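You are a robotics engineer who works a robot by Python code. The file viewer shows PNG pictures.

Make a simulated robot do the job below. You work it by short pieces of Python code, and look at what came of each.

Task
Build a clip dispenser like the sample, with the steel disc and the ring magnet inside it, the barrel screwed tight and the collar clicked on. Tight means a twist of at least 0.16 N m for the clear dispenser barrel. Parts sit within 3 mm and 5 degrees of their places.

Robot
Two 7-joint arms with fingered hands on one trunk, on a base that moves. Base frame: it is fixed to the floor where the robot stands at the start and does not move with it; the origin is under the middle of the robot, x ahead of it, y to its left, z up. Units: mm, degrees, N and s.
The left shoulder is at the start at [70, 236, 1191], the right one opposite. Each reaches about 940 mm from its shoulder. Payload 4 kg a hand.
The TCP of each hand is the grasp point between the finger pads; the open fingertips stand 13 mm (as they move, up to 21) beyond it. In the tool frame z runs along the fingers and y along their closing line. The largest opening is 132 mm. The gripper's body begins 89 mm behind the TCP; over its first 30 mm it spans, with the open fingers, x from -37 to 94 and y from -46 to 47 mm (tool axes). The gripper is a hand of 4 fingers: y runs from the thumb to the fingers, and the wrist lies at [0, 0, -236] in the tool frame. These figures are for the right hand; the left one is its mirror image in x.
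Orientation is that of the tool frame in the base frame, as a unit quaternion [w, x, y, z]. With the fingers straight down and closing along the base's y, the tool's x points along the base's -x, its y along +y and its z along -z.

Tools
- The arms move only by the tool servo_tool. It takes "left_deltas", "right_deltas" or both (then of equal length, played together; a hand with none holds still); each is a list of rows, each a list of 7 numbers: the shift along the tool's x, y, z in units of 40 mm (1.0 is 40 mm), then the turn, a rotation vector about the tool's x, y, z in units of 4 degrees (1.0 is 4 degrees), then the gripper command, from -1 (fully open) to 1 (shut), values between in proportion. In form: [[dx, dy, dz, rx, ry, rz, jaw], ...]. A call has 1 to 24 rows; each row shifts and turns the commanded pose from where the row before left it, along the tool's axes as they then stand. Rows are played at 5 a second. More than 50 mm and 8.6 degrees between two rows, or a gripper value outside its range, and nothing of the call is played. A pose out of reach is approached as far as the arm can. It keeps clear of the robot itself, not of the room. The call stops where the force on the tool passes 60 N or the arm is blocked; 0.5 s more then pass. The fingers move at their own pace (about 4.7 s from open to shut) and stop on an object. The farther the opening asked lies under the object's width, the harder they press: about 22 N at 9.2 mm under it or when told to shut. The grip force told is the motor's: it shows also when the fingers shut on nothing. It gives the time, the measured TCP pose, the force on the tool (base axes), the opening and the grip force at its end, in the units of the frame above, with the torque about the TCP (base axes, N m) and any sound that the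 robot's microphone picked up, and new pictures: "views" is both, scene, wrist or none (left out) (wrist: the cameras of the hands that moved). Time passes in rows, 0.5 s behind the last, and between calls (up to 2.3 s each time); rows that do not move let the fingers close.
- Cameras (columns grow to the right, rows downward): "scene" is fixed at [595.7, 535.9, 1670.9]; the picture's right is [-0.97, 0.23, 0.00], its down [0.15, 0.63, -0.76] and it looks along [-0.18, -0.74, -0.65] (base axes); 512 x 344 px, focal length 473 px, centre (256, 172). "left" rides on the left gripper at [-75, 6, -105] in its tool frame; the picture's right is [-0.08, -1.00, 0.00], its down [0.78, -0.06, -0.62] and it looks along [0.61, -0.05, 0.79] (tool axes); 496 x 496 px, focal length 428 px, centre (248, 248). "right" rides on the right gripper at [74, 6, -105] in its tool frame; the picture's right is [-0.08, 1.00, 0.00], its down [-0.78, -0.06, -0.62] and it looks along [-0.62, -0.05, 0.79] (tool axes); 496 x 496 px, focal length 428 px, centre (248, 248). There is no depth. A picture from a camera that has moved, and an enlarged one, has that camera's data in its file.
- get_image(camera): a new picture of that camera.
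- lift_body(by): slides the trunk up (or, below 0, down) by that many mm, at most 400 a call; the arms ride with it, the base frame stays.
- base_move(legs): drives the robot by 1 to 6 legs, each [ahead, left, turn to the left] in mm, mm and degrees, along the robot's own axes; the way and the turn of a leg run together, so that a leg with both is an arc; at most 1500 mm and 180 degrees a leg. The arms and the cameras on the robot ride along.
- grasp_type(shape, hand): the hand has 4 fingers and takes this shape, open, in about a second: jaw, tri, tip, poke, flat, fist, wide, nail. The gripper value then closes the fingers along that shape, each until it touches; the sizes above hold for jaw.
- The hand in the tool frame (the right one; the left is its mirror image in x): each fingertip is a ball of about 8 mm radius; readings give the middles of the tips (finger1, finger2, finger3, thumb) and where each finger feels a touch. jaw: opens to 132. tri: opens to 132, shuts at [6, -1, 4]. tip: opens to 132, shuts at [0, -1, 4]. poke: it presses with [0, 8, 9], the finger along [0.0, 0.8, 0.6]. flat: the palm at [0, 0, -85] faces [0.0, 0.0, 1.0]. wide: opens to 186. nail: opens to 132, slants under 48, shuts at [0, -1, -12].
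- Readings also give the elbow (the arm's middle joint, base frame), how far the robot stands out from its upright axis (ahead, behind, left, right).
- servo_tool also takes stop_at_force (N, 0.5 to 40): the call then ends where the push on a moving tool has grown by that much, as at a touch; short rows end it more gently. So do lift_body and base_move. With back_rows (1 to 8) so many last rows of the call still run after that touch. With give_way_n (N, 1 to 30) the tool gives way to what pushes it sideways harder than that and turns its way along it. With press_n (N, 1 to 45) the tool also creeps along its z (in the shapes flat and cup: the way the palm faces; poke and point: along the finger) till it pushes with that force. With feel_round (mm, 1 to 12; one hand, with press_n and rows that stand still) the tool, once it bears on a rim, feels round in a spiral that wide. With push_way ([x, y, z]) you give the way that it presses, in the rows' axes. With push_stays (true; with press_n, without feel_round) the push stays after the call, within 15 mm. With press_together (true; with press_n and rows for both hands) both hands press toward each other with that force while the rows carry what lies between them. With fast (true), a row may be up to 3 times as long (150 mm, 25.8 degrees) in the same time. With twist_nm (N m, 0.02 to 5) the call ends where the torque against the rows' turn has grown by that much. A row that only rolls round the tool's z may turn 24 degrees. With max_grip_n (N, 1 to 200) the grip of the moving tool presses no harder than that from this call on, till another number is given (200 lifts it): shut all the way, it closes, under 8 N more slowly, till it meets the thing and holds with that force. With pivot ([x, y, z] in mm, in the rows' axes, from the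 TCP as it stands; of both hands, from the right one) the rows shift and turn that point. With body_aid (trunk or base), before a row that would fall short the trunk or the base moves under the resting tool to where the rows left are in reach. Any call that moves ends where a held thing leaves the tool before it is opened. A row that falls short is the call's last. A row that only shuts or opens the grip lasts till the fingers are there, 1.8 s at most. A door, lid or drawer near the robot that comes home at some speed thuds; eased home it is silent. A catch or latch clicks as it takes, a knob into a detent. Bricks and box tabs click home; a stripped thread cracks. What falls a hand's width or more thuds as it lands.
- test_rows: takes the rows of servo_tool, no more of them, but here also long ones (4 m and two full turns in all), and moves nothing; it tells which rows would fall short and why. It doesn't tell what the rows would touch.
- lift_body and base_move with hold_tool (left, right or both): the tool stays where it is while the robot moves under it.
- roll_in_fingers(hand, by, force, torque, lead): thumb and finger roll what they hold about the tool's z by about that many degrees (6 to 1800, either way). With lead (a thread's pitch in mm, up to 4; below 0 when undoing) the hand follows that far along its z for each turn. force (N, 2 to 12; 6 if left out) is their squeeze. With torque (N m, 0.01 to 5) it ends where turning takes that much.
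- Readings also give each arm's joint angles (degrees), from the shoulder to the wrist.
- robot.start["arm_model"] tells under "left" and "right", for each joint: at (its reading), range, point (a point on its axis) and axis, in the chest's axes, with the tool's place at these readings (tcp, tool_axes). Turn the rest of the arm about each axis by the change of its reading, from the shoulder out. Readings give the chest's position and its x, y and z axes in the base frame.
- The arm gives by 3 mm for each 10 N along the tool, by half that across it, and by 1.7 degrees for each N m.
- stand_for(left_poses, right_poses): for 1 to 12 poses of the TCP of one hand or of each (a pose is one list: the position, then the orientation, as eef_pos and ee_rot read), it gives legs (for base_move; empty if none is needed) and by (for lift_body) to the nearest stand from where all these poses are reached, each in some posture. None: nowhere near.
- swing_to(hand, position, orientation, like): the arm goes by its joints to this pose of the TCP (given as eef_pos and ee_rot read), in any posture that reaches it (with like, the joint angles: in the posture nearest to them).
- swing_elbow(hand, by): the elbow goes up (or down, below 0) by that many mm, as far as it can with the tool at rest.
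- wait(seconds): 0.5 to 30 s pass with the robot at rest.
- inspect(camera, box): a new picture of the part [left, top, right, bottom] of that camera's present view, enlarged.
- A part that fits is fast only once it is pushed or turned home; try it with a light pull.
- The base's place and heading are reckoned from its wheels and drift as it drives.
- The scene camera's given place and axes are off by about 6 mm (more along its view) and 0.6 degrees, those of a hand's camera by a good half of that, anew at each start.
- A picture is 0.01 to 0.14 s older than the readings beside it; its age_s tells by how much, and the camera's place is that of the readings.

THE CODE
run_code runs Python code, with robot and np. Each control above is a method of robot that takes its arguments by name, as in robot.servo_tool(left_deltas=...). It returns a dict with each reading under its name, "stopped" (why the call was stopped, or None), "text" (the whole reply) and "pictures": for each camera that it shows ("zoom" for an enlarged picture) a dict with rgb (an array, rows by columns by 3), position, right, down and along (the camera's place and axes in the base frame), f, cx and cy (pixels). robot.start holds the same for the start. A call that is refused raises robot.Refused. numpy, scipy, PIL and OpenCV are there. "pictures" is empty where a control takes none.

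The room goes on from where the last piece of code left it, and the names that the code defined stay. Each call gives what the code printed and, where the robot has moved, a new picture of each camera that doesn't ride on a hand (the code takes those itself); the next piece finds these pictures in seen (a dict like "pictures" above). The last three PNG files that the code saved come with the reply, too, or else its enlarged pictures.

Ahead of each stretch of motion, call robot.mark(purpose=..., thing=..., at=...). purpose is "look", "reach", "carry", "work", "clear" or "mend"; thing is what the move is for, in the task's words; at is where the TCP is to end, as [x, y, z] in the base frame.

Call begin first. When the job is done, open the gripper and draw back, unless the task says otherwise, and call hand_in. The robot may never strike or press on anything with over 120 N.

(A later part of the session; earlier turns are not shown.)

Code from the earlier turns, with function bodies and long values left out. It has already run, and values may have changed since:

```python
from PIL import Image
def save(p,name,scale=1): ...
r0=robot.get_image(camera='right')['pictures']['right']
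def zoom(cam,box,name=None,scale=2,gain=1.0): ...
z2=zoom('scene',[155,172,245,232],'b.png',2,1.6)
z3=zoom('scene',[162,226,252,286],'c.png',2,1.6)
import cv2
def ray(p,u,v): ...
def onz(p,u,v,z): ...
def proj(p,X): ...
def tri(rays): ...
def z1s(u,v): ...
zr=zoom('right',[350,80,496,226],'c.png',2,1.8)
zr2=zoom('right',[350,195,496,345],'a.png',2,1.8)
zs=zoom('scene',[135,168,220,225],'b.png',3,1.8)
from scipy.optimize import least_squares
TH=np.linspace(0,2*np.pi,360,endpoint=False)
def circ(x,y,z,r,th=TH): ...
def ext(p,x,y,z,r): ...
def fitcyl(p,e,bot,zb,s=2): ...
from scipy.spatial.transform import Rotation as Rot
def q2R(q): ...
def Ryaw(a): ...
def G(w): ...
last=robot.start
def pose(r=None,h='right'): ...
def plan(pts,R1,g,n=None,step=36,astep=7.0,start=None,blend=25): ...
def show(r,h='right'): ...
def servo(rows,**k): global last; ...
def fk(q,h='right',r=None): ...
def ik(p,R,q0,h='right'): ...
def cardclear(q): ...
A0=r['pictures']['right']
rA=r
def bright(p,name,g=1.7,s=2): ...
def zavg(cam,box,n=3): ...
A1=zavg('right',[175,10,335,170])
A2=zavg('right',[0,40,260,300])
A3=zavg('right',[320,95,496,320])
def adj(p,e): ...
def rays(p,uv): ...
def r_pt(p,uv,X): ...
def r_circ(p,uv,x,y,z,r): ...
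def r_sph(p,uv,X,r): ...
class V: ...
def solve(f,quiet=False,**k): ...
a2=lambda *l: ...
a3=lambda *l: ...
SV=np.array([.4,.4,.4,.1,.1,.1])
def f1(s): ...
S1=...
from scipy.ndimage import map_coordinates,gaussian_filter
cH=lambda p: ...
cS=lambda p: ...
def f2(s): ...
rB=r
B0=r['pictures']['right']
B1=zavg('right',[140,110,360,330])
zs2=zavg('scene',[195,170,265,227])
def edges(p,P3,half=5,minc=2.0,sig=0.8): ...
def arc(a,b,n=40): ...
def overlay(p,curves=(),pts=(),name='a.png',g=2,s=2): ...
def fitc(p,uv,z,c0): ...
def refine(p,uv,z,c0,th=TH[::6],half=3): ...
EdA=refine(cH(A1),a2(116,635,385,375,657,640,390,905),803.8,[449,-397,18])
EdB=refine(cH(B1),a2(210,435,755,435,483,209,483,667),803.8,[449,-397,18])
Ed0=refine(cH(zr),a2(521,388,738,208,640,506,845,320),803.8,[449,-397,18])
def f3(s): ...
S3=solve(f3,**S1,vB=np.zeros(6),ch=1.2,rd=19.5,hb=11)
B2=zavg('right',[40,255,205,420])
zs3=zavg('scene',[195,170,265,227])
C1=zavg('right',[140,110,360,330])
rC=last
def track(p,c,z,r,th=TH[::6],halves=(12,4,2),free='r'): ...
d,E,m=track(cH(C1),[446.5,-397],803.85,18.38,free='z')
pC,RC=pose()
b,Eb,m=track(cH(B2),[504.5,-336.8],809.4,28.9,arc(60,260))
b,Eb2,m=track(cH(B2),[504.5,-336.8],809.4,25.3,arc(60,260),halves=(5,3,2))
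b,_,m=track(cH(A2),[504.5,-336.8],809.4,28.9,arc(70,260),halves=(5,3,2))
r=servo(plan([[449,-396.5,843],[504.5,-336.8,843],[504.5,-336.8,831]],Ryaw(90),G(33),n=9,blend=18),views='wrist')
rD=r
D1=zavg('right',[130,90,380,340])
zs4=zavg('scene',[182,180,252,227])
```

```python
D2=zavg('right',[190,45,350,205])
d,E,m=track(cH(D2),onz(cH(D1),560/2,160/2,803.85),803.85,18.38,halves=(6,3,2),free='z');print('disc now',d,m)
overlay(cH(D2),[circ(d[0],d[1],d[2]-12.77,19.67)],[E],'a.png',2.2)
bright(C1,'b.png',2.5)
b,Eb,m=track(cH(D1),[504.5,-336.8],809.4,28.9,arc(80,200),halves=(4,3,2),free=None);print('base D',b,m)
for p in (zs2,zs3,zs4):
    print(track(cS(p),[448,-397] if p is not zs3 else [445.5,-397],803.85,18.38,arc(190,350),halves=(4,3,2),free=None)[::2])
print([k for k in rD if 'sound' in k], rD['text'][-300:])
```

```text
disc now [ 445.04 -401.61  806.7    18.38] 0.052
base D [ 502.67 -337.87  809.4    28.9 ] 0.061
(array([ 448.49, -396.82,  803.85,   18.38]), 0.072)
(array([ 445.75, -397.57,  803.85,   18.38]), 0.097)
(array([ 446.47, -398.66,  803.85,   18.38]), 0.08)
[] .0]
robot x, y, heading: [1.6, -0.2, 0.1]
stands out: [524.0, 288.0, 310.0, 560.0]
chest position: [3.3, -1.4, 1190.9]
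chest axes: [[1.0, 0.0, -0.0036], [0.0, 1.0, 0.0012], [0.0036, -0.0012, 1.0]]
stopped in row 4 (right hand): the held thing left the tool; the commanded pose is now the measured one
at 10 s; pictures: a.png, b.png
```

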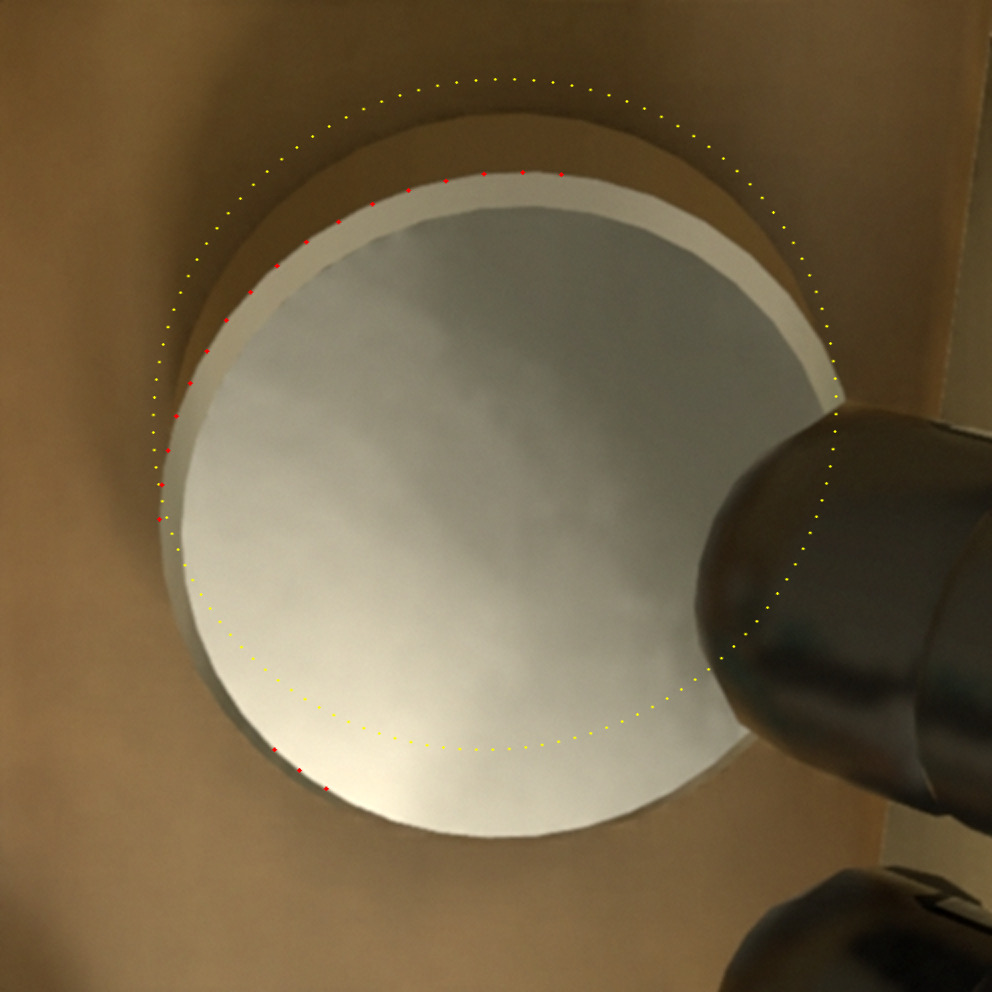

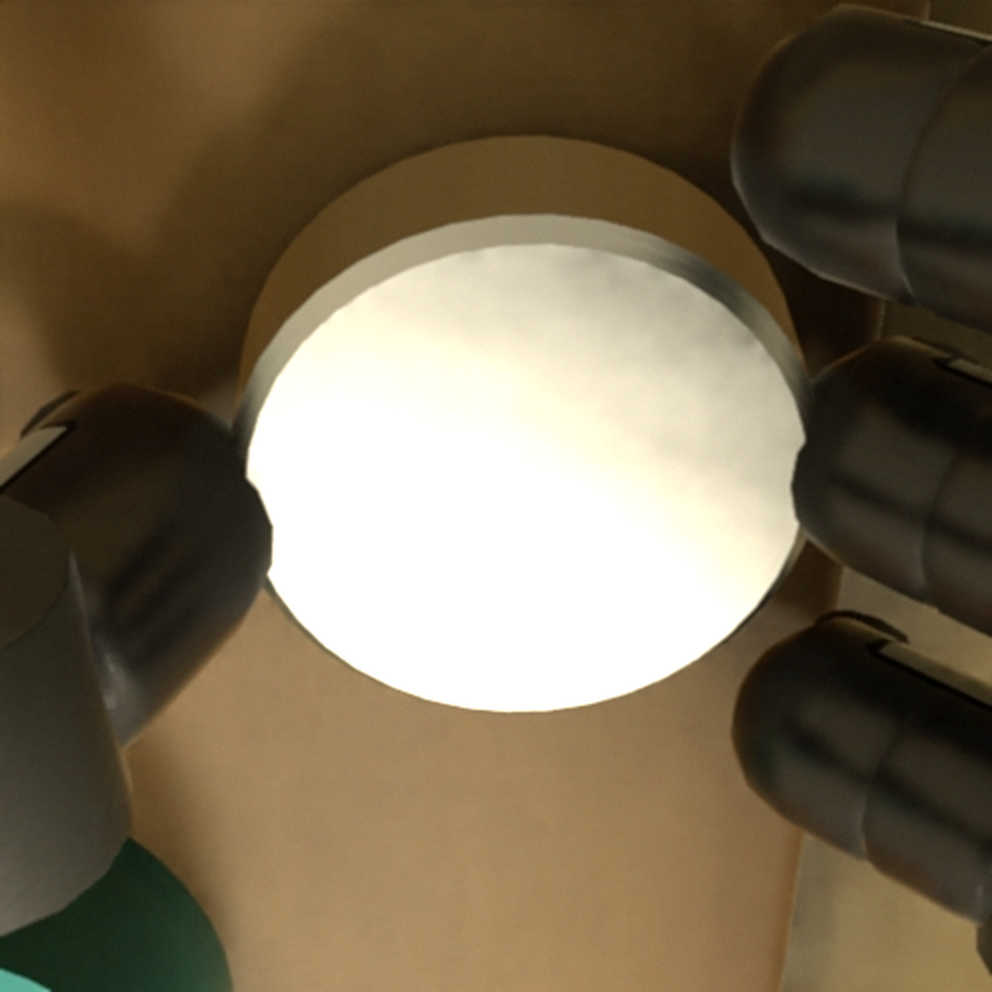

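```python
c=fitc(cH(D2),a2(182,530,530,206,500,837,780,322,290,758),803.85,[446,-398,18]);print('disc',c)
print('earlier',fitc(cH(C1),a2(246,470,530,243,520,712,795,400),803.85,[446,-398,18]))
CMD=list(pose())
def integ(rows,start):
    p,R=start
    for w in rows: p=p+R@np.array(w[:3])*40;R=R@Rot.from_rotvec(np.radians(np.array(w[3:6])*4)).as_matrix()
    return [p,R]
def go(pts,R,g,n=None,blend=25,step=36,**k):
    global CMD
    rows=plan(pts,R,g,n=n,start=CMD,blend=blend,step=step);r=servo(rows,**k)
    CMD=list(pose()) if r['stopped'] else integ(rows,CMD);print('cmd',CMD[0]);return r
tx,ty=(c[0]+446.47)/2,(c[1]-398.66)/2
robot.mark(purpose='mend',thing='steel disc',at=[float(tx),float(ty),803])
r=go([[tx,ty,826],[tx,ty,806]],Ryaw(90),G(52),n=7,blend=10)
r=go([[tx,ty,801.5]],None,G(48),n=4,stop_at_force=2,views='wrist')
bright(r['pictures']['right'],'a.png')
E1=zavg('right',[140,110,360,330]);bright(E1,'b.png',1.7)
```

```text
disc [ 444.45 -399.43   18.21]
earlier [ 444.28 -398.1    18.1 ]
t 11.3 stopped None | pos [ 445.9 -398.6  806.8] yaw 89.8 z axis [-0.0014, -0.0042, -1.0]
   right_wrist_force [-0.8, 0.6, -0.9]
   right_wrist_torque [0.01, 0.0, 0.01]
   right_grip_width 50.8
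   right_finger_force 0.0
   right_shape jaw
   right_fingertips [[23.0, 34.0, 4.7], [-0.1, 33.9, 4.9], [-22.8, 33.5, 5.6], [-0.3, -35.1, 3.8]]
   right_joint angles [-47.6, 133.5, 10.6, 113.8, -38.9, 9.4, -38.2]
   right_elbow [272.6, -483.1, 1333.6]
   right joints allow a turn about the tool's z of [220.0, -140.0]
cmd [ 445.46 -399.04  806.  ]
t 12.2 stopped None | pos [ 445.7 -399.8  803.8] yaw 89.8 z axis [0.0014, -0.0042, -1.0]
   right_wrist_force [-0.2, 0.1, -0.1]
   right_wrist_torque [-0.01, 0.03, -0.02]
   right_grip_width 47.4
   right_finger_force 0.1
   right_shape jaw
   right_fingertips [[23.2, 31.4, 4.9], [-0.6, 32.4, 5.1], [-22.9, 31.5, 5.4], [0.2, -33.8, 3.9]]
   right_joint angles [-48.2, 133.5, 10.7, 113.7, -38.5, 8.9, -38.2]
   right_elbow [272.9, -483.8, 1327.7]
   right joints allow a turn about the tool's z of [220.0, -140.0]
cmd [ 445.46 -399.04  801.5 ]
at 12 s; pictures: scene, a.png, b.png
```

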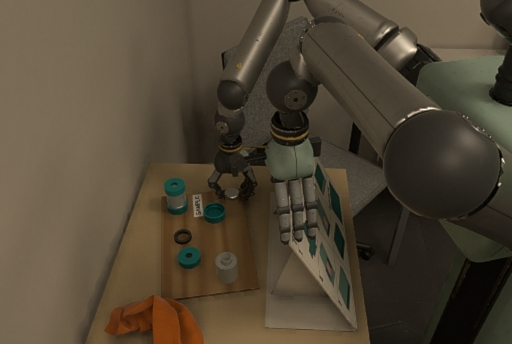

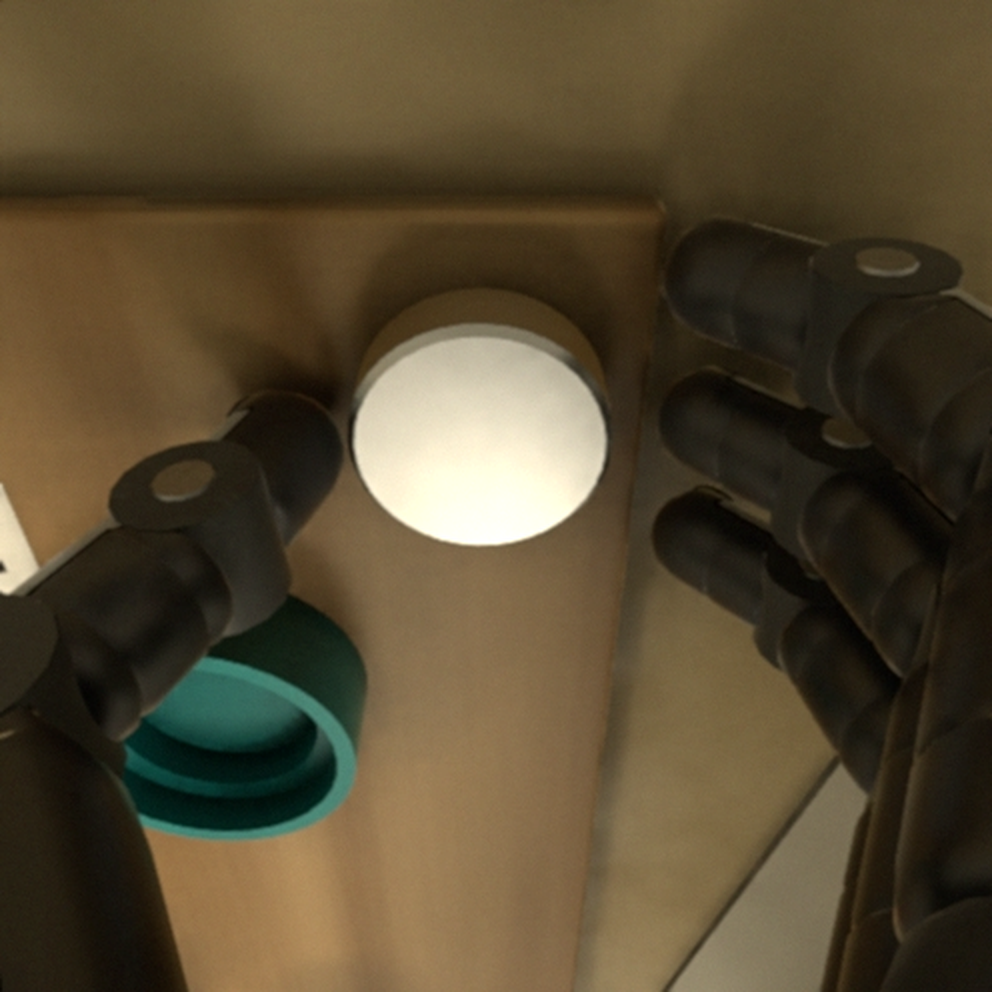

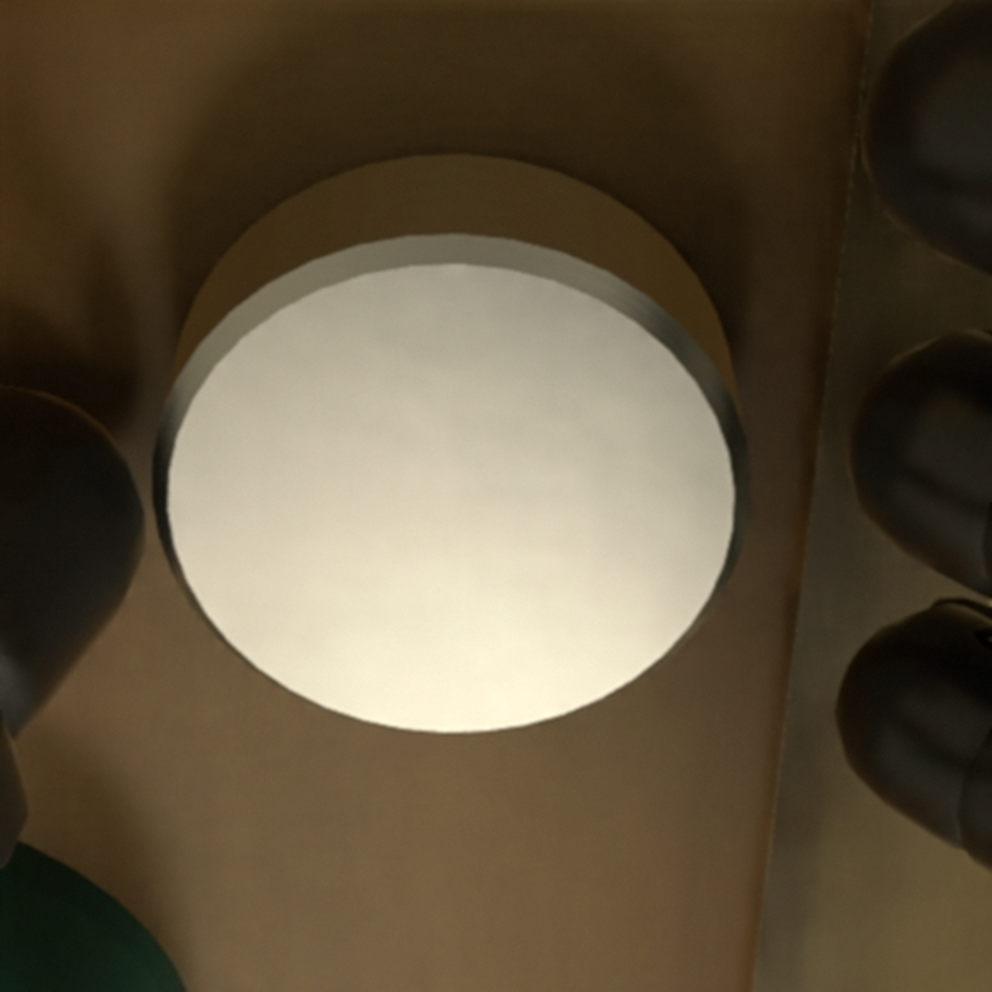

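```python
def fitz(p,uv,r,c0):
    return least_squares(lambda v:r_circ(p,uv,v[0],v[1],v[2],r),c0,loss='soft_l1',f_scale=.1).x
def intool(X,r=None):
    p,R=pose(r);return R.T@(np.array(X[:3])-p)
def meas(p,uv,r,z0,th=TH[::6]):
    c=fitz(p,uv,r,onz(p,*np.mean(np.reshape(uv,(-1,2)),0),z0));d,E,m=track(p,c,c[2],r,th,halves=(2,1.5),free='z');return d[:3],E,m
for nm,p,uv,rr in [('B',B1,a2(210,435,755,435,483,209,483,667),rB),('C',C1,a2(246,470,530,243,520,712,795,400),rC),('D',D2,a2(182,530,530,206,500,837,780,322,290,758),rD),('E',E1,a2(168,495,735,495,452,263,452,733),last)]:
    d,E,m=meas(cH(p),uv,18.38,804);print(nm,d,m,'tool',intool(d,rr))
```

```text
B [ 448.09 -396.67  803.72] 0.015 tool [0.09 1.51 5.57]
C [ 444.42 -397.15  802.47] 0.045 tool [1.02 5.59 2.11]
D [ 444.61 -398.67  802.18] 0.016 tool [11.08 12.76 38.58]
E [ 445.44 -398.59  801.85] 0.018 tool [-1.22  0.27  1.95]
at 12 s; pictures: none, as the robot has not moved
```

```python
r=go([CMD[0]+[0,1.0,-3.0]],None,G(48),n=3,stop_at_force=2)
F0=zavg('right',[140,110,360,330])
d,E,m=track(cH(F0),[445.4,-398.6],802.2,18.38,arc(10,170),halves=(14,5,2),free='z');print(d,m,intool(d))
overlay(cH(F0),[],[E],'a.png',1.6)
```

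```text
t 13.1 stopped stopped in row 2 (right hand): the force on the tool changed by as much as was asked; the commanded pose now lies on the row's line, as far along as the tool got | pos [ 445.4 -400.1  803.7] yaw 89.9 z axis [-0.0, -0.0057, -1.0]
   right_wrist_force [-0.7, 0.9, 1.1]
   right_wrist_torque [-0.02, 0.0, 0.02]
   right_grip_width 47.9
   right_finger_force 0.0
   right_shape jaw
   right_fingertips [[23.2, 31.4, 4.9], [-0.6, 32.4, 5.1], [-22.9, 31.5, 5.4], [0.2, -33.8, 3.9]]
   right_touch [None, None, None, [-3.8, -38.1, 14.0]]
   right_joint angles [-48.2, 133.4, 10.6, 113.7, -38.5, 8.9, -38.3]
   right_elbow [271.6, -485.6, 1330.8]
   right joints allow a turn about the tool's z of [220.0, -140.0]
   stopped in row 2 (right hand) the force on the tool changed by as much as was asked; the commanded pose now lies on the row's line, as far along as the tool got
cmd [ 445.4 -400.1  803.7]
[ 445.43 -398.63  801.84   18.38] 0.008 [-1.48 -0.03  1.85]
at 13 s; pictures: scene, a.png
```

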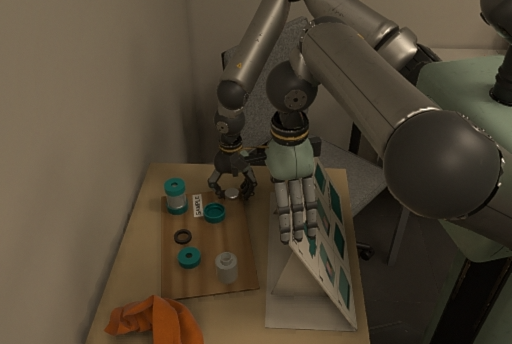

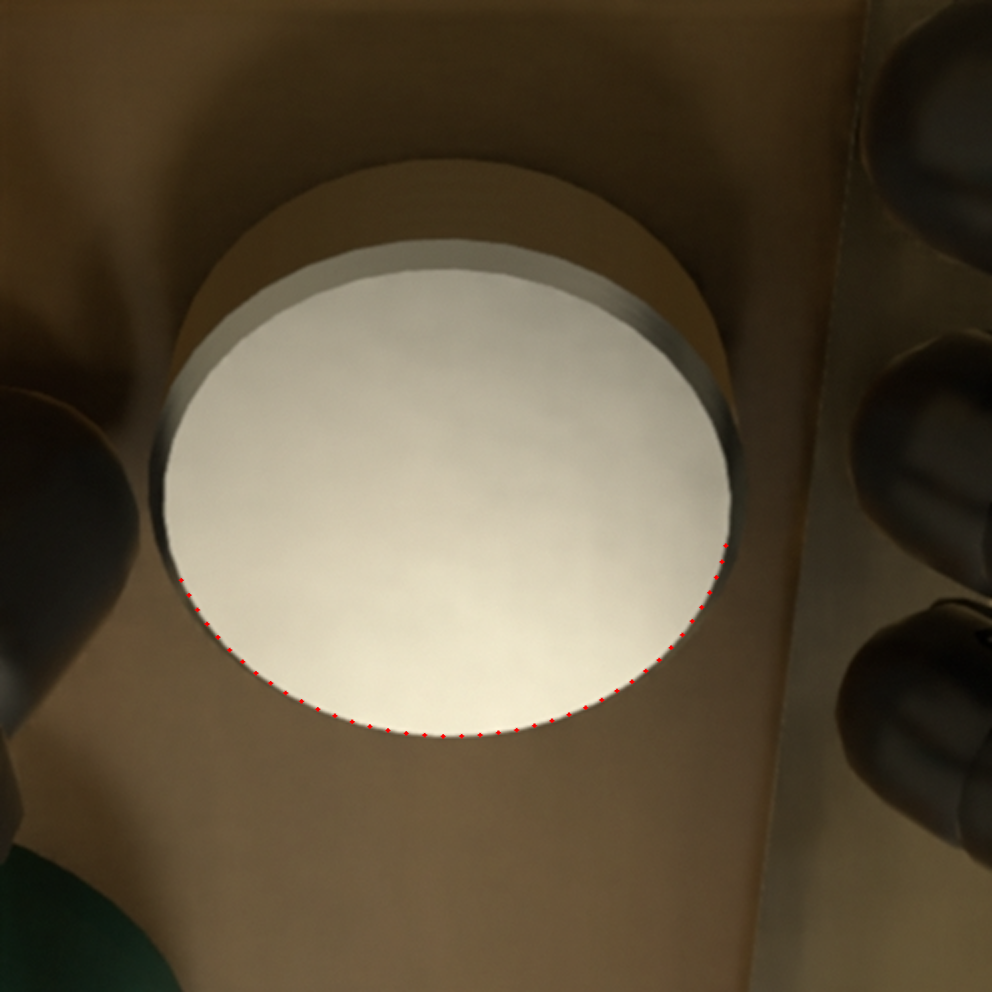

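```python
for nm,p,rr in [('0',r0,robot.start),('A',A1,rA),('B',B1,rB),('C',C1,rC),('D',D2,rD),('F',F0,last)]:
    pp,R=pose(rr);print(nm,R.T@(p['position']-pp),np.round(R.T@p['right'],4).tolist(),np.round(R.T@p['along'],4).tolist(),p['f'],p['cx'],p['cy'],rr['right_ee_rot'])
def ballcurve(p,X,r):
    d=X-p['position'];d/=np.linalg.norm(d);a=np.cross(d,[1,0,0.1]);a/=np.linalg.norm(a);b=np.cross(d,a)
    return X+r*(np.outer(np.cos(TH),a)+np.outer(np.sin(TH),b))
def tipcurves(p,rr):
    pp,R=pose(rr);return [ballcurve(p,pp+R@np.array(t),r) for t,r in zip(rr['right_fingertips'],[8.3,8.3,8.3,9.4])]
F1=zavg('right',[100,80,420,400])
overlay(cH(F1),tipcurves(cH(F1),last),[],'a.png',2.5)
overlay(cH(A0),tipcurves(cH(A0),rA),[],'b.png',2.5)
zs5=zavg('scene',[205,172,260,210]);overlay(cS(zs5),tipcurves(cS(zs5),last),[],'c.png',2.5)
```

```text
0 [  74.8     6.91 -103.49] [-0.0766, 0.9971, 0.0004] [-0.6138, -0.0475, 0.788] 428.0 248.0 248.0 [0.0, 0.0, 1.0, 0.001]
A [  75.2     4.18 -103.86] [-0.0775, 0.997, -0.0011] [-0.6161, -0.047, 0.7863] 1326.8 226.3 737.8 [-0.003, -0.706, 0.708, -0.001]
B [  74.22    6.37 -105.22] [-0.0788, 0.9969, 0.0006] [-0.6156, -0.0492, 0.7865] 964.9 243.5 311.1 [-0.002, 0.709, -0.705, -0.001]
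C [  74.47    7.33 -102.93] [-0.0769, 0.9971, -0.0] [-0.6142, -0.0474, 0.7877] 964.9 243.5 311.1 [-0.002, 0.709, -0.705, 0.0]
D [  74.11    7.59 -103.98] [-0.0778, 0.997, -0.0019] [-0.6153, -0.0464, 0.7869] 1326.8 179.8 629.3 [-0.002, -0.706, 0.708, -0.002]
F [  72.99    6.9  -102.09] [-0.0778, 0.997, -0.0008] [-0.6153, -0.0473, 0.7868] 964.9 243.5 311.1 [-0.002, -0.707, 0.708, -0.002]
at 13 s; pictures: a.png, b.png, c.png
```

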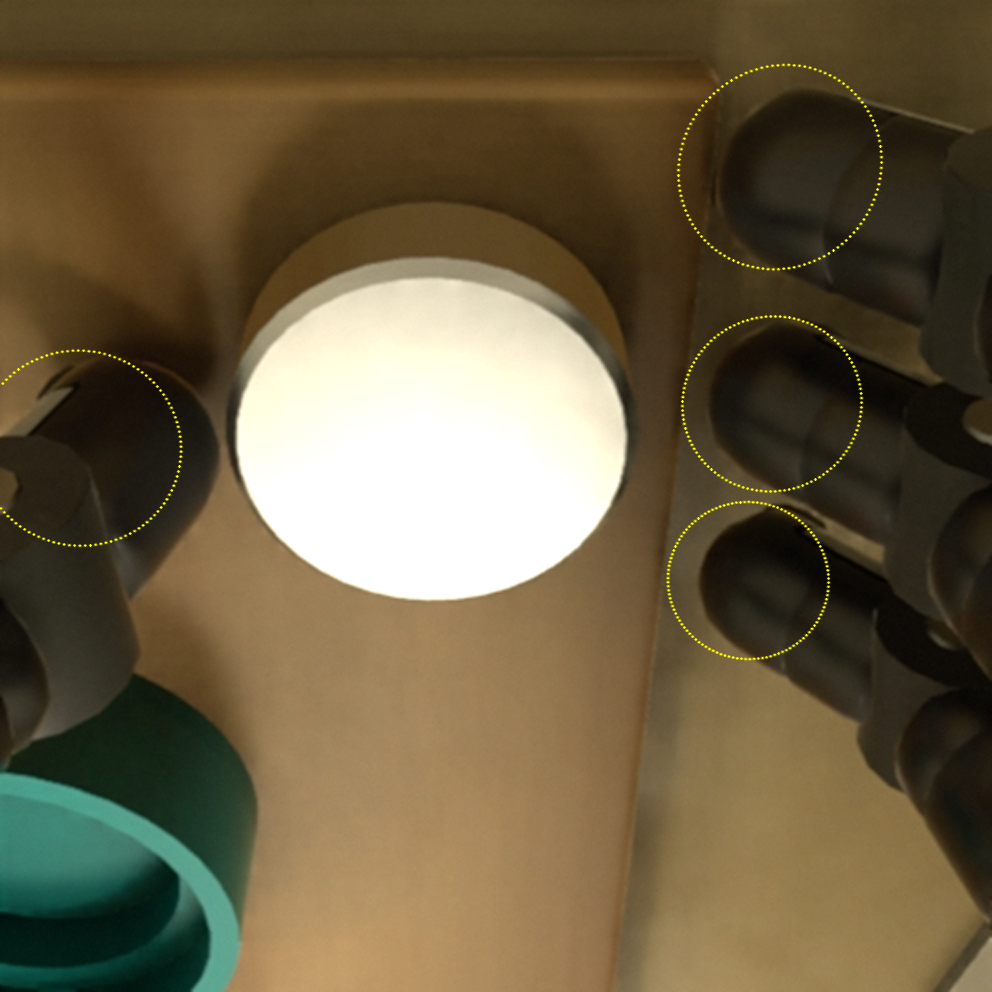

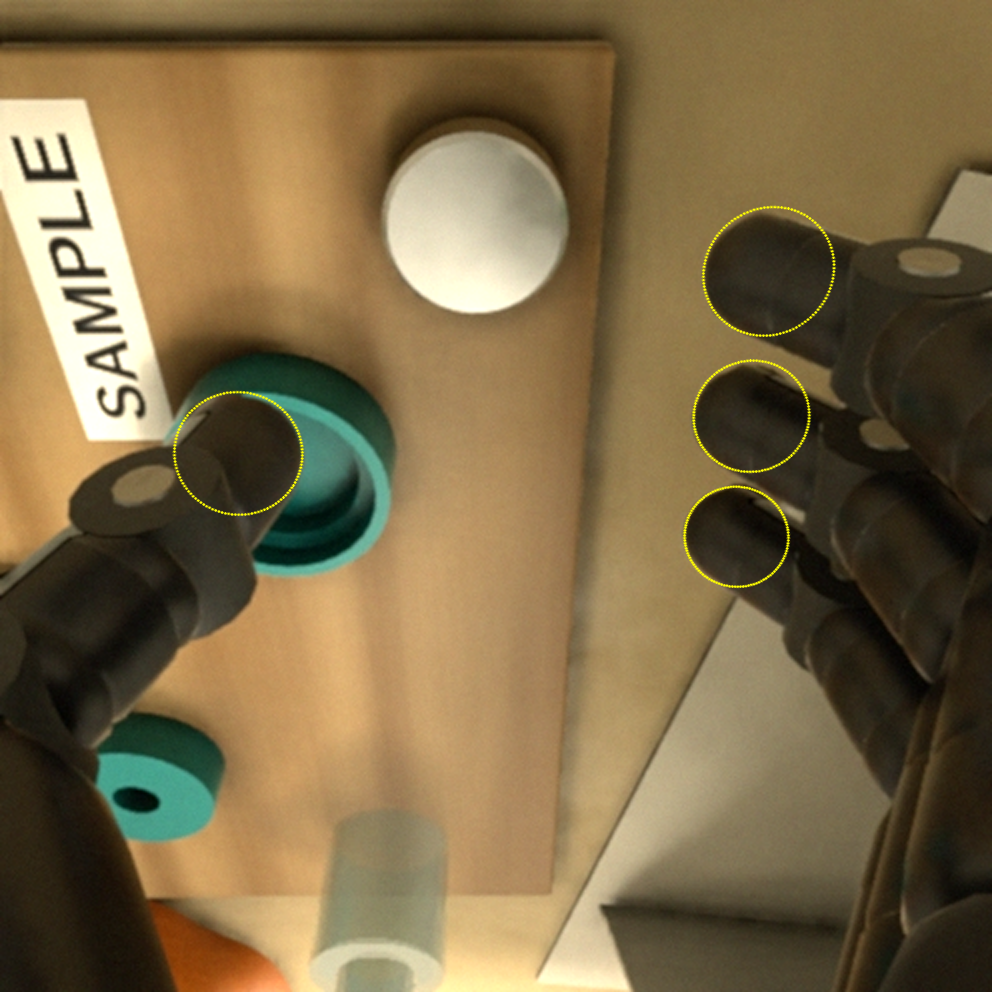

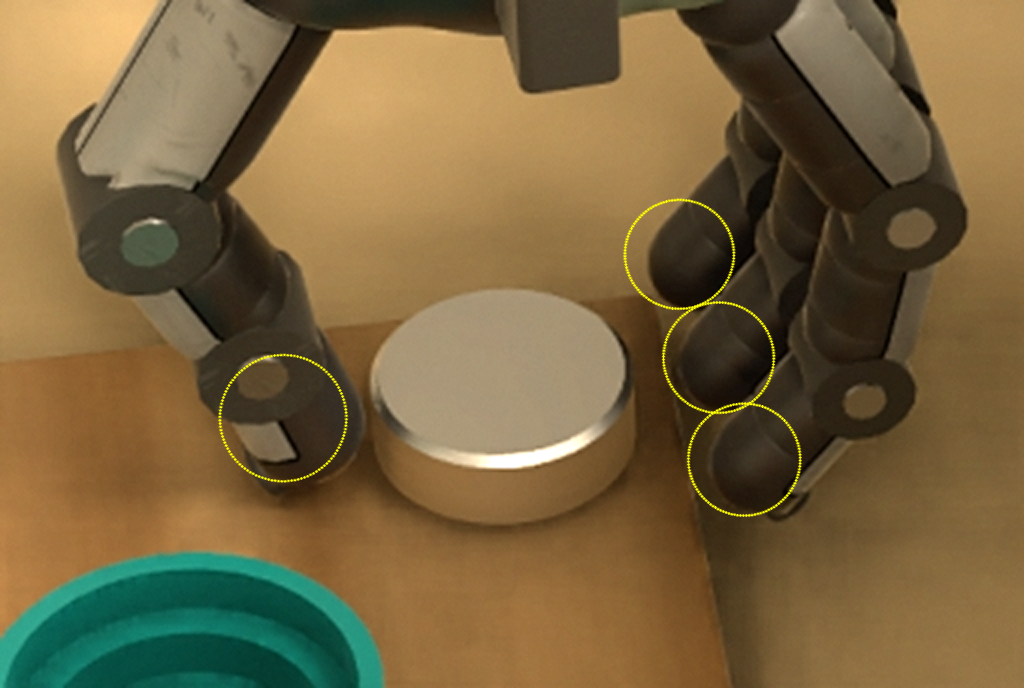

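```python
rt=np.array([-0.0777,0.997,-0.0005]);al=np.array([-0.615,-0.0475,0.787]);al/=np.linalg.norm(al);rt-=al*(rt@al);rt/=np.linalg.norm(rt)
TC0=dict(position=np.array([74.2,6.2,-104.6]),right=rt,down=np.cross(al,rt),along=al)
def camat(p,pos,R,e):
    t=adj(TC0,e);q=dict(p);q['position']=pos+R@t['position']
    for k in('right','down','along'): q[k]=R@t[k]
    return q
def posefromcam(p):
    R=np.array([p['right'],p['down'],p['along']]).T@np.array([TC0['right'],TC0['down'],TC0['along']]);R=Rot.from_matrix(R).as_matrix()
    return np.array(p['position'])-R@TC0['position'],R
rF=last
views={'0':(r0,robot.start),'A':(A1,rA),'B':(B1,rB),'D':(D2,rD),'F':(F0,rF)}
EdD=meas(cH(D2),a2(182,530,530,206,500,837,780,322,290,758),18.38,803)[1];EdF=meas(cH(F0),a2(164,500,731,500,448,268,448,737),18.38,803)[1]
def f4(s):
    out=[s['eh']/[2.5,2.5,3,.3,.3,.3],s['es']/[5,5,9,.5,.5,.5]];P={}
    for k,(p,rr) in views.items():
        pc,Rc=posefromcam(p);pe,Re=pose(rr);v=s['p'+k];pos=pc+v[:3];R=Rc@Rot.from_rotvec(np.radians(v[3:])).as_matrix();P[k]=(pos,R)
        out+=[v[:3]/.7,(pos-pe)/.7,v[3:]/.1]
    c=lambda p,k:camat(p,*P[k],s['eh']);cT=lambda p:camat(p,np.zeros(3),np.eye(3),s['eh']);cS=lambda p:adj(p,s['es'])
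    zb=s['zb'];L1,L2,L3=[np.r_[s[k],zb+.2] for k in('L1','L2','L3')];d=s['disc'];d2=np.r_[s['d2'],d[2:]]
    out+=[r_pt(c(zr,'0'),a2(308,878),L1)/.3,r_pt(c(zr2,'0'),a2(326,94),L1)/.3,r_pt(c(A2,'A'),a2(162,37),L1)/.3,r_pt(cS(zs),a3(1196,474),L1)/.4,
     r_pt(c(zr2,'0'),a2(292,230),L2)/.3,r_pt(cS(zs),a3(1038,491),L2)/.4,r_pt(c(A2,'A'),a2(168,686),L3)/.3,r_pt(cS(zs),a3(1069,887),L3)/.4,
     r_circ(c(A1,'A'),EdA,*d)/.2,r_circ(c(B1,'B'),EdB,*d)/.2,r_circ(c(zr,'0'),Ed0,*d)/.5,r_pt(cS(z2),a2(867,243),d[:3])/.5,
     r_circ(c(D2,'D'),EdD,*d2)/.2,r_circ(c(F0,'F'),EdF,*d2)/.2,r_circ(cS(zs5),a2(377,378,626,368,505,289,500,455),*d2)/.5,
     r_pt(cS(zs),a3(710,299),s['top'])/.5,r_pt(c(zr2,'0'),a2(703,831),s['top'])/.8,(s['rf']-8)/.5,(s['rt']-9.3)/1]
    for p,uv,X,rr in [(A3,a2(356,187,388,104,470,51,382,268),[23,38,5],'rf'),(A3,a2(332,497,360,428,438,386,352,565),[0,38,5],'rf'),(A3,a2(313,757,340,692,410,655,328,815),[-23,38,5],'rf'),(A2,a2(578,720,555,648,490,608,430,597,560,775),[0,-39.6,3.8],'rt'),
        (D1,a2(684,205,712,130,705,270),[23,23.9,4.8],'rf'),(D1,a2(693,485,725,415,715,545),[0,23.9,4.8],'rf'),(D1,a2(683,715,705,660,700,762),[-23,23.9,4.8],'rf'),(D1,a2(267,540,245,470,185,422,250,595),[0,-25.3,3.8],'rt')]:
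        out.append(r_sph(cT(p),uv,np.array(X,float),s[rr])/.35)
    return out
S4=solve(f4,**{k:S3[k] for k in('eh','es','zb','L1','L2','L3','disc','top','rf','rt')},d2=[446,-398.6],**{'p'+k:np.zeros(6) for k in views})
EH,ES=S4['eh'],S4['es']
def cW(p,rr=None): return camat(p,*pose(rr),EH)
for k,(p,rr) in views.items(): print(k,'fit-eef',posefromcam(p)[0]+S4['p'+k][:3]-pose(rr)[0])
RD=S4['disc'][3]
for nm,p,uv,rr in [('C',C1,a2(246,470,530,243,520,712,795,400),rC),('F',F0,a2(164,500,731,500,448,268,448,737),rF)]:
    d,E,m=meas(cW(p,rr),uv,RD,804);print(nm,d,m,'tool',intool(d,rr))
overlay(cW(F1),tipcurves(cW(F1),last),[],'a.png',2.5)
```

```text
eh [-0.68  0.6   1.03  0.03 -0.    0.06] +- [0.49 0.36 0.82 0.13 0.15 0.16]
es [-1.95 -0.86 -1.93  0.53 -0.31  0.25] +- [4.86 4.56 6.51 0.2  0.22 0.39]
zb 789.54 +- 1.25
L1 [ 528.65 -427.18] +- [0.7  0.73]
L2 [ 552.52 -429.03] +- [0.81 0.83]
L3 [ 559.43 -344.48] +- [0.78 1.01]
disc [ 449.96 -397.34  802.72   18.53] +- [0.45 0.63 1.08 0.09]
top [ 596.52 -390.31  871.6 ] +- [1.16 1.18 1.35]
rf 7.76 +- 0.25
rt 9.27 +- 0.26
d2 [ 447.6  -399.59] +- [0.48 0.62]
p0 [ 0.54 -0.53  0.69  0.02 -0.02  0.02] +- [0.55 0.52 0.68 0.09 0.1  0.1 ]
pA [-0.93  0.48 -0.19 -0.01  0.01 -0.01] +- [0.42 0.38 0.42 0.1  0.1  0.09]
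pB [-0.13  0.01 -0.59 -0.01  0.01  0.  ] +- [0.38 0.36 0.41 0.1  0.1  0.1 ]
pD [ 1.13 -0.13  1.06  0.   -0.   -0.  ] +- [0.41 0.38 0.42 0.1  0.1  0.1 ]
pF [ 0.14 -0.31  1.27 -0.   -0.01 -0.  ] +- [0.4  0.39 0.45 0.1  0.1  0.1 ]
rms 0.4210959791630298 max 2.815583743605339
0 fit-eef [-0.22  0.17 -0.53]
A fit-eef [ 1.01 -0.39 -0.83]
B fit-eef [-0.09  0.06  0.11]
D fit-eef [-0.4  -0.    0.46]
F fit-eef [-0.57  0.93 -1.22]
C [ 447.46 -397.3   803.78] 0.074 tool [1.19 2.55 0.81]
F [ 448.18 -400.52  803.94] 0.015 tool [ 0.41 -2.78 -0.23]
at 13 s; pictures: a.png
```

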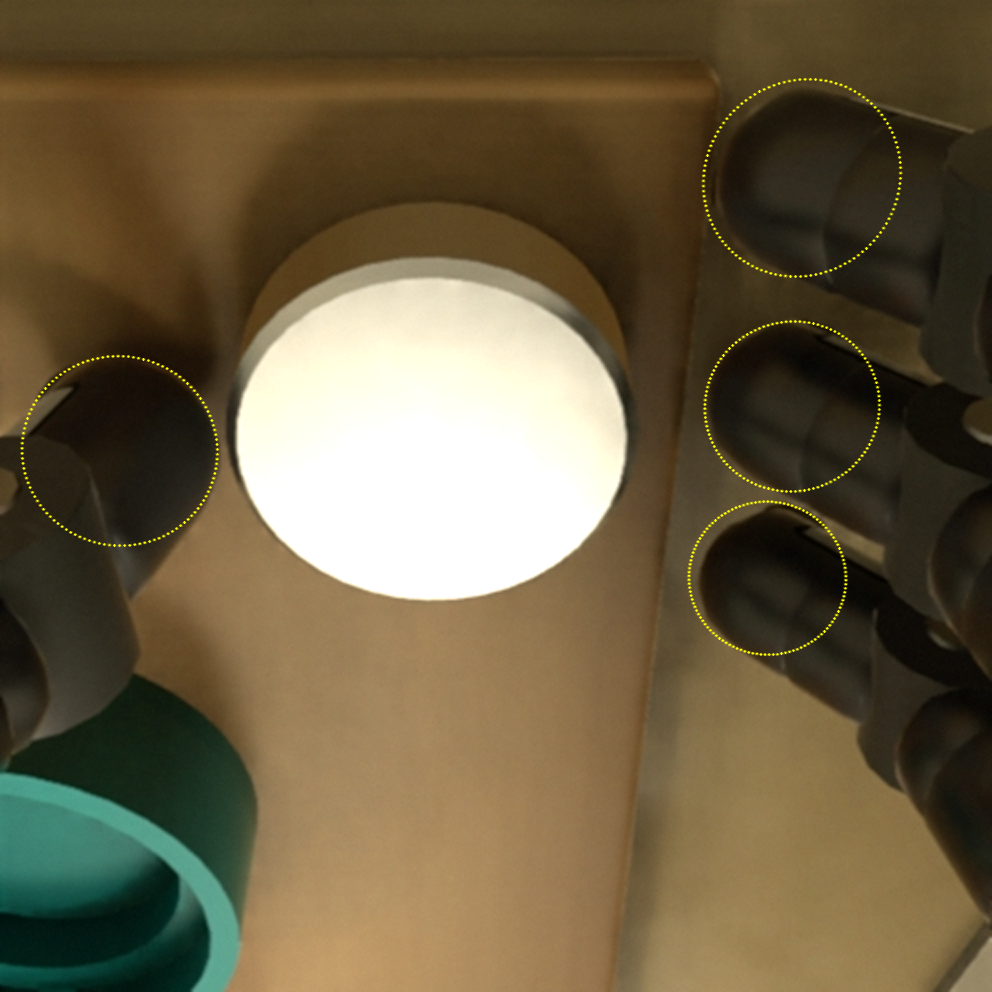

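```python
CMD=[np.array([445.5,-399.3,802.8]),Ryaw(90)]
r=go([CMD[0]+[2.5,0,0]],None,1.0,n=7)
G1=zavg('right',[100,80,420,400]);overlay(cW(G1),tipcurves(cW(G1),last),[],'a.png',2)
zs6=zavg('scene',[205,172,260,210]);bright(zs6,'c.png',2.5)
```

```text
t 16.7 stopped None | pos [ 446.2 -399.1  801.8] yaw 89.8 z axis [-0.0042, -0.0042, -1.0]
   right_wrist_force [-1.6, 0.6, 0.3]
   right_wrist_torque [0.01, 0.04, 0.03]
   right_grip_width 22.4
   right_finger_force 22.0
   right_shape jaw
   right_fingertips [[23.4, 8.1, 5.0], [0.4, 23.8, 5.1], [-22.6, 5.6, 5.2], [0.3, -25.8, 3.2]]
   right_touch [[18.2, 5.3, 6.2], [-0.1, 19.3, 5.4], [-17.9, 3.6, 6.6], [-0.8, -19.0, 3.7]]
   right_joint angles [-48.5, 133.8, 10.9, 113.2, -38.5, 9.4, -38.2]
   right_elbow [272.2, -480.5, 1330.7]
   right joints allow a turn about the tool's z of [220.0, -140.0]
cmd [ 448.  -399.3  802.8]
at 17 s; pictures: scene, a.png, c.png
```

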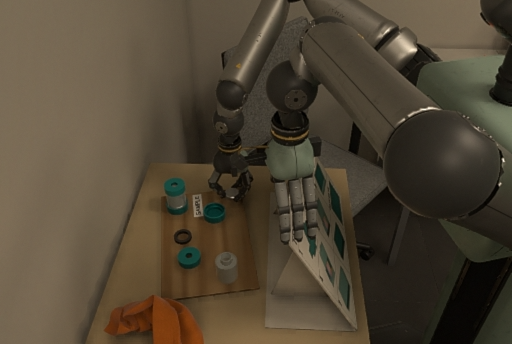

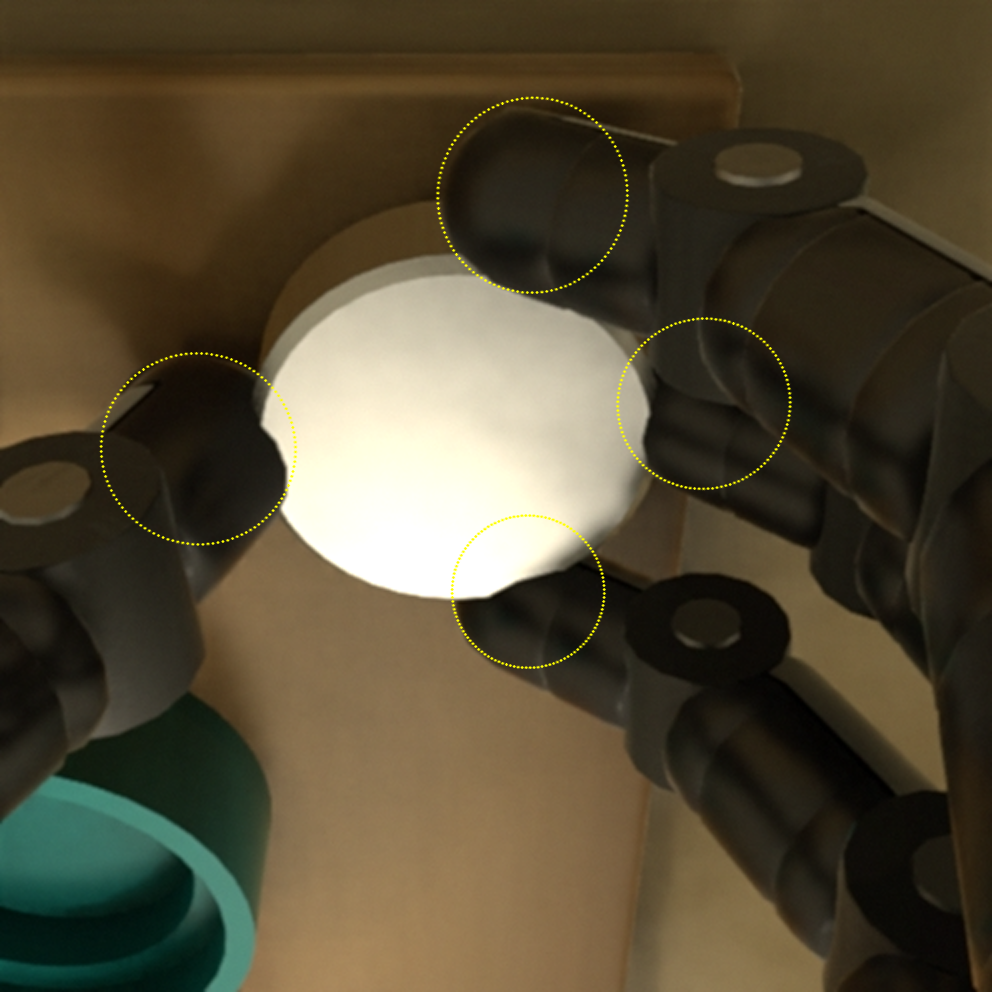

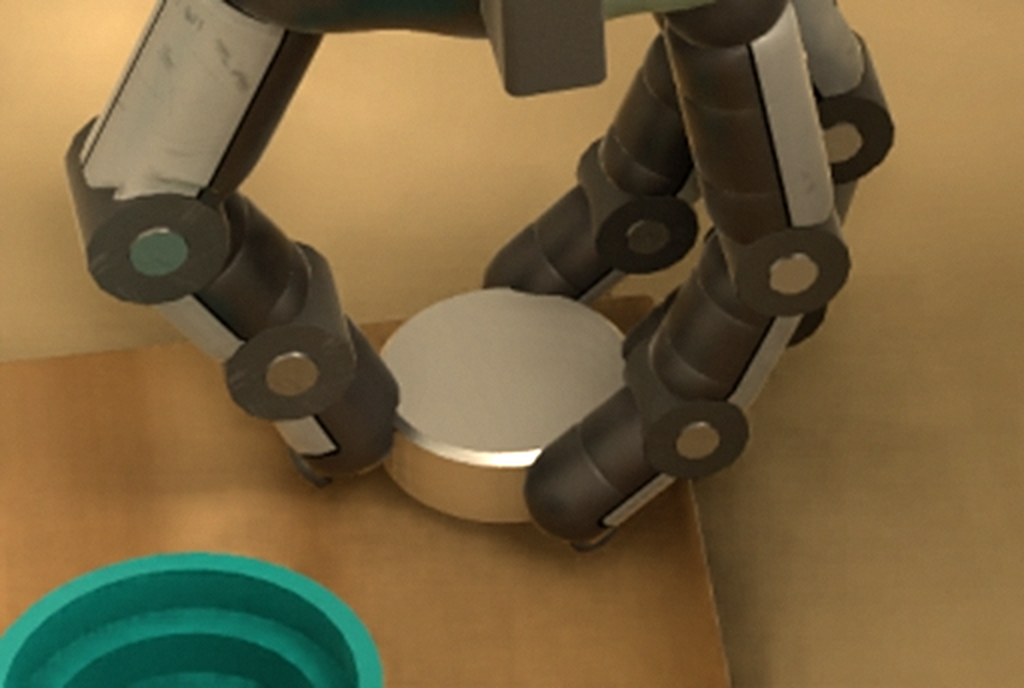

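```python
ZB=789.3
print('base',fitcyl(cS(z2),[547,802,350,530],590,ZB))
print('ring',fitcyl(cS(z3),[135,339,38,187],214,ZB))
print('collar',fitcyl(cS(z3),[176,438,238,440],493,ZB))
print('barrel',fitcyl(cS(z3),[604,857,301,498],663,ZB))
bx,by=fitcyl(cS(z2),[547,802,350,530],590,ZB)[0][:2]
robot.mark(purpose='carry',thing='steel disc',at=[float(bx),float(by),822])
r=go([[447.5,-399,838],[bx,by,838],[bx,by,827]],Ryaw(90),1.0,n=18,blend=14)
rH=r;H1=zavg('right',[100,60,420,380]);bright(H1,'a.png',2)
zs7=zavg('scene',[187,187,242,227]);bright(zs7,'c.png',2.2)
```

```text
base (array([ 506.2, -337.3,   29. ,   19.3]), array([-0.,  0.,  0., -0.,  0.]))
ring (array([ 595.6, -279.3,   22. ,    8.5]), array([ 0.3, -0.3, -0.4,  0.4,  0. ]))
collar (array([ 588.9, -205.4,   26.9,   16.9]), array([ 0.2, -0.2, -0.2,  0.2,  0. ]))
barrel (array([ 510.3, -140.5,   24.7,   51.8]), array([ 0.3, -0.3, -0.4,  0.4, -0. ]))
t 20.7 stopped None | pos [ 506.2 -337.3  826.2] yaw 89.8 z axis [0.0, 0.0057, -1.0]
   right_wrist_force [-0.3, 0.4, -1.6]
   right_wrist_torque [0.0, -0.01, 0.03]
   right_grip_width 21.6
   right_finger_force 21.2
   right_shape jaw
   right_fingertips [[23.4, 8.1, 5.0], [0.4, 23.8, 5.1], [-22.6, 5.6, 5.2], [0.3, -24.7, 3.3]]
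   right_touch [[17.5, 7.4, 6.9], [0.5, 19.2, 5.6], [-17.7, 4.6, 9.2], [0.2, -18.8, 4.7]]
   right_joint angles [-55.4, 139.2, 26.3, 106.7, -45.7, 14.2, -32.9]
   right_elbow [308.6, -453.1, 1323.8]
   right joints allow a turn about the tool's z of [210.0, -140.0]
cmd [ 506.2 -337.3  827. ]
at 21 s; pictures: scene, a.png, c.png
```

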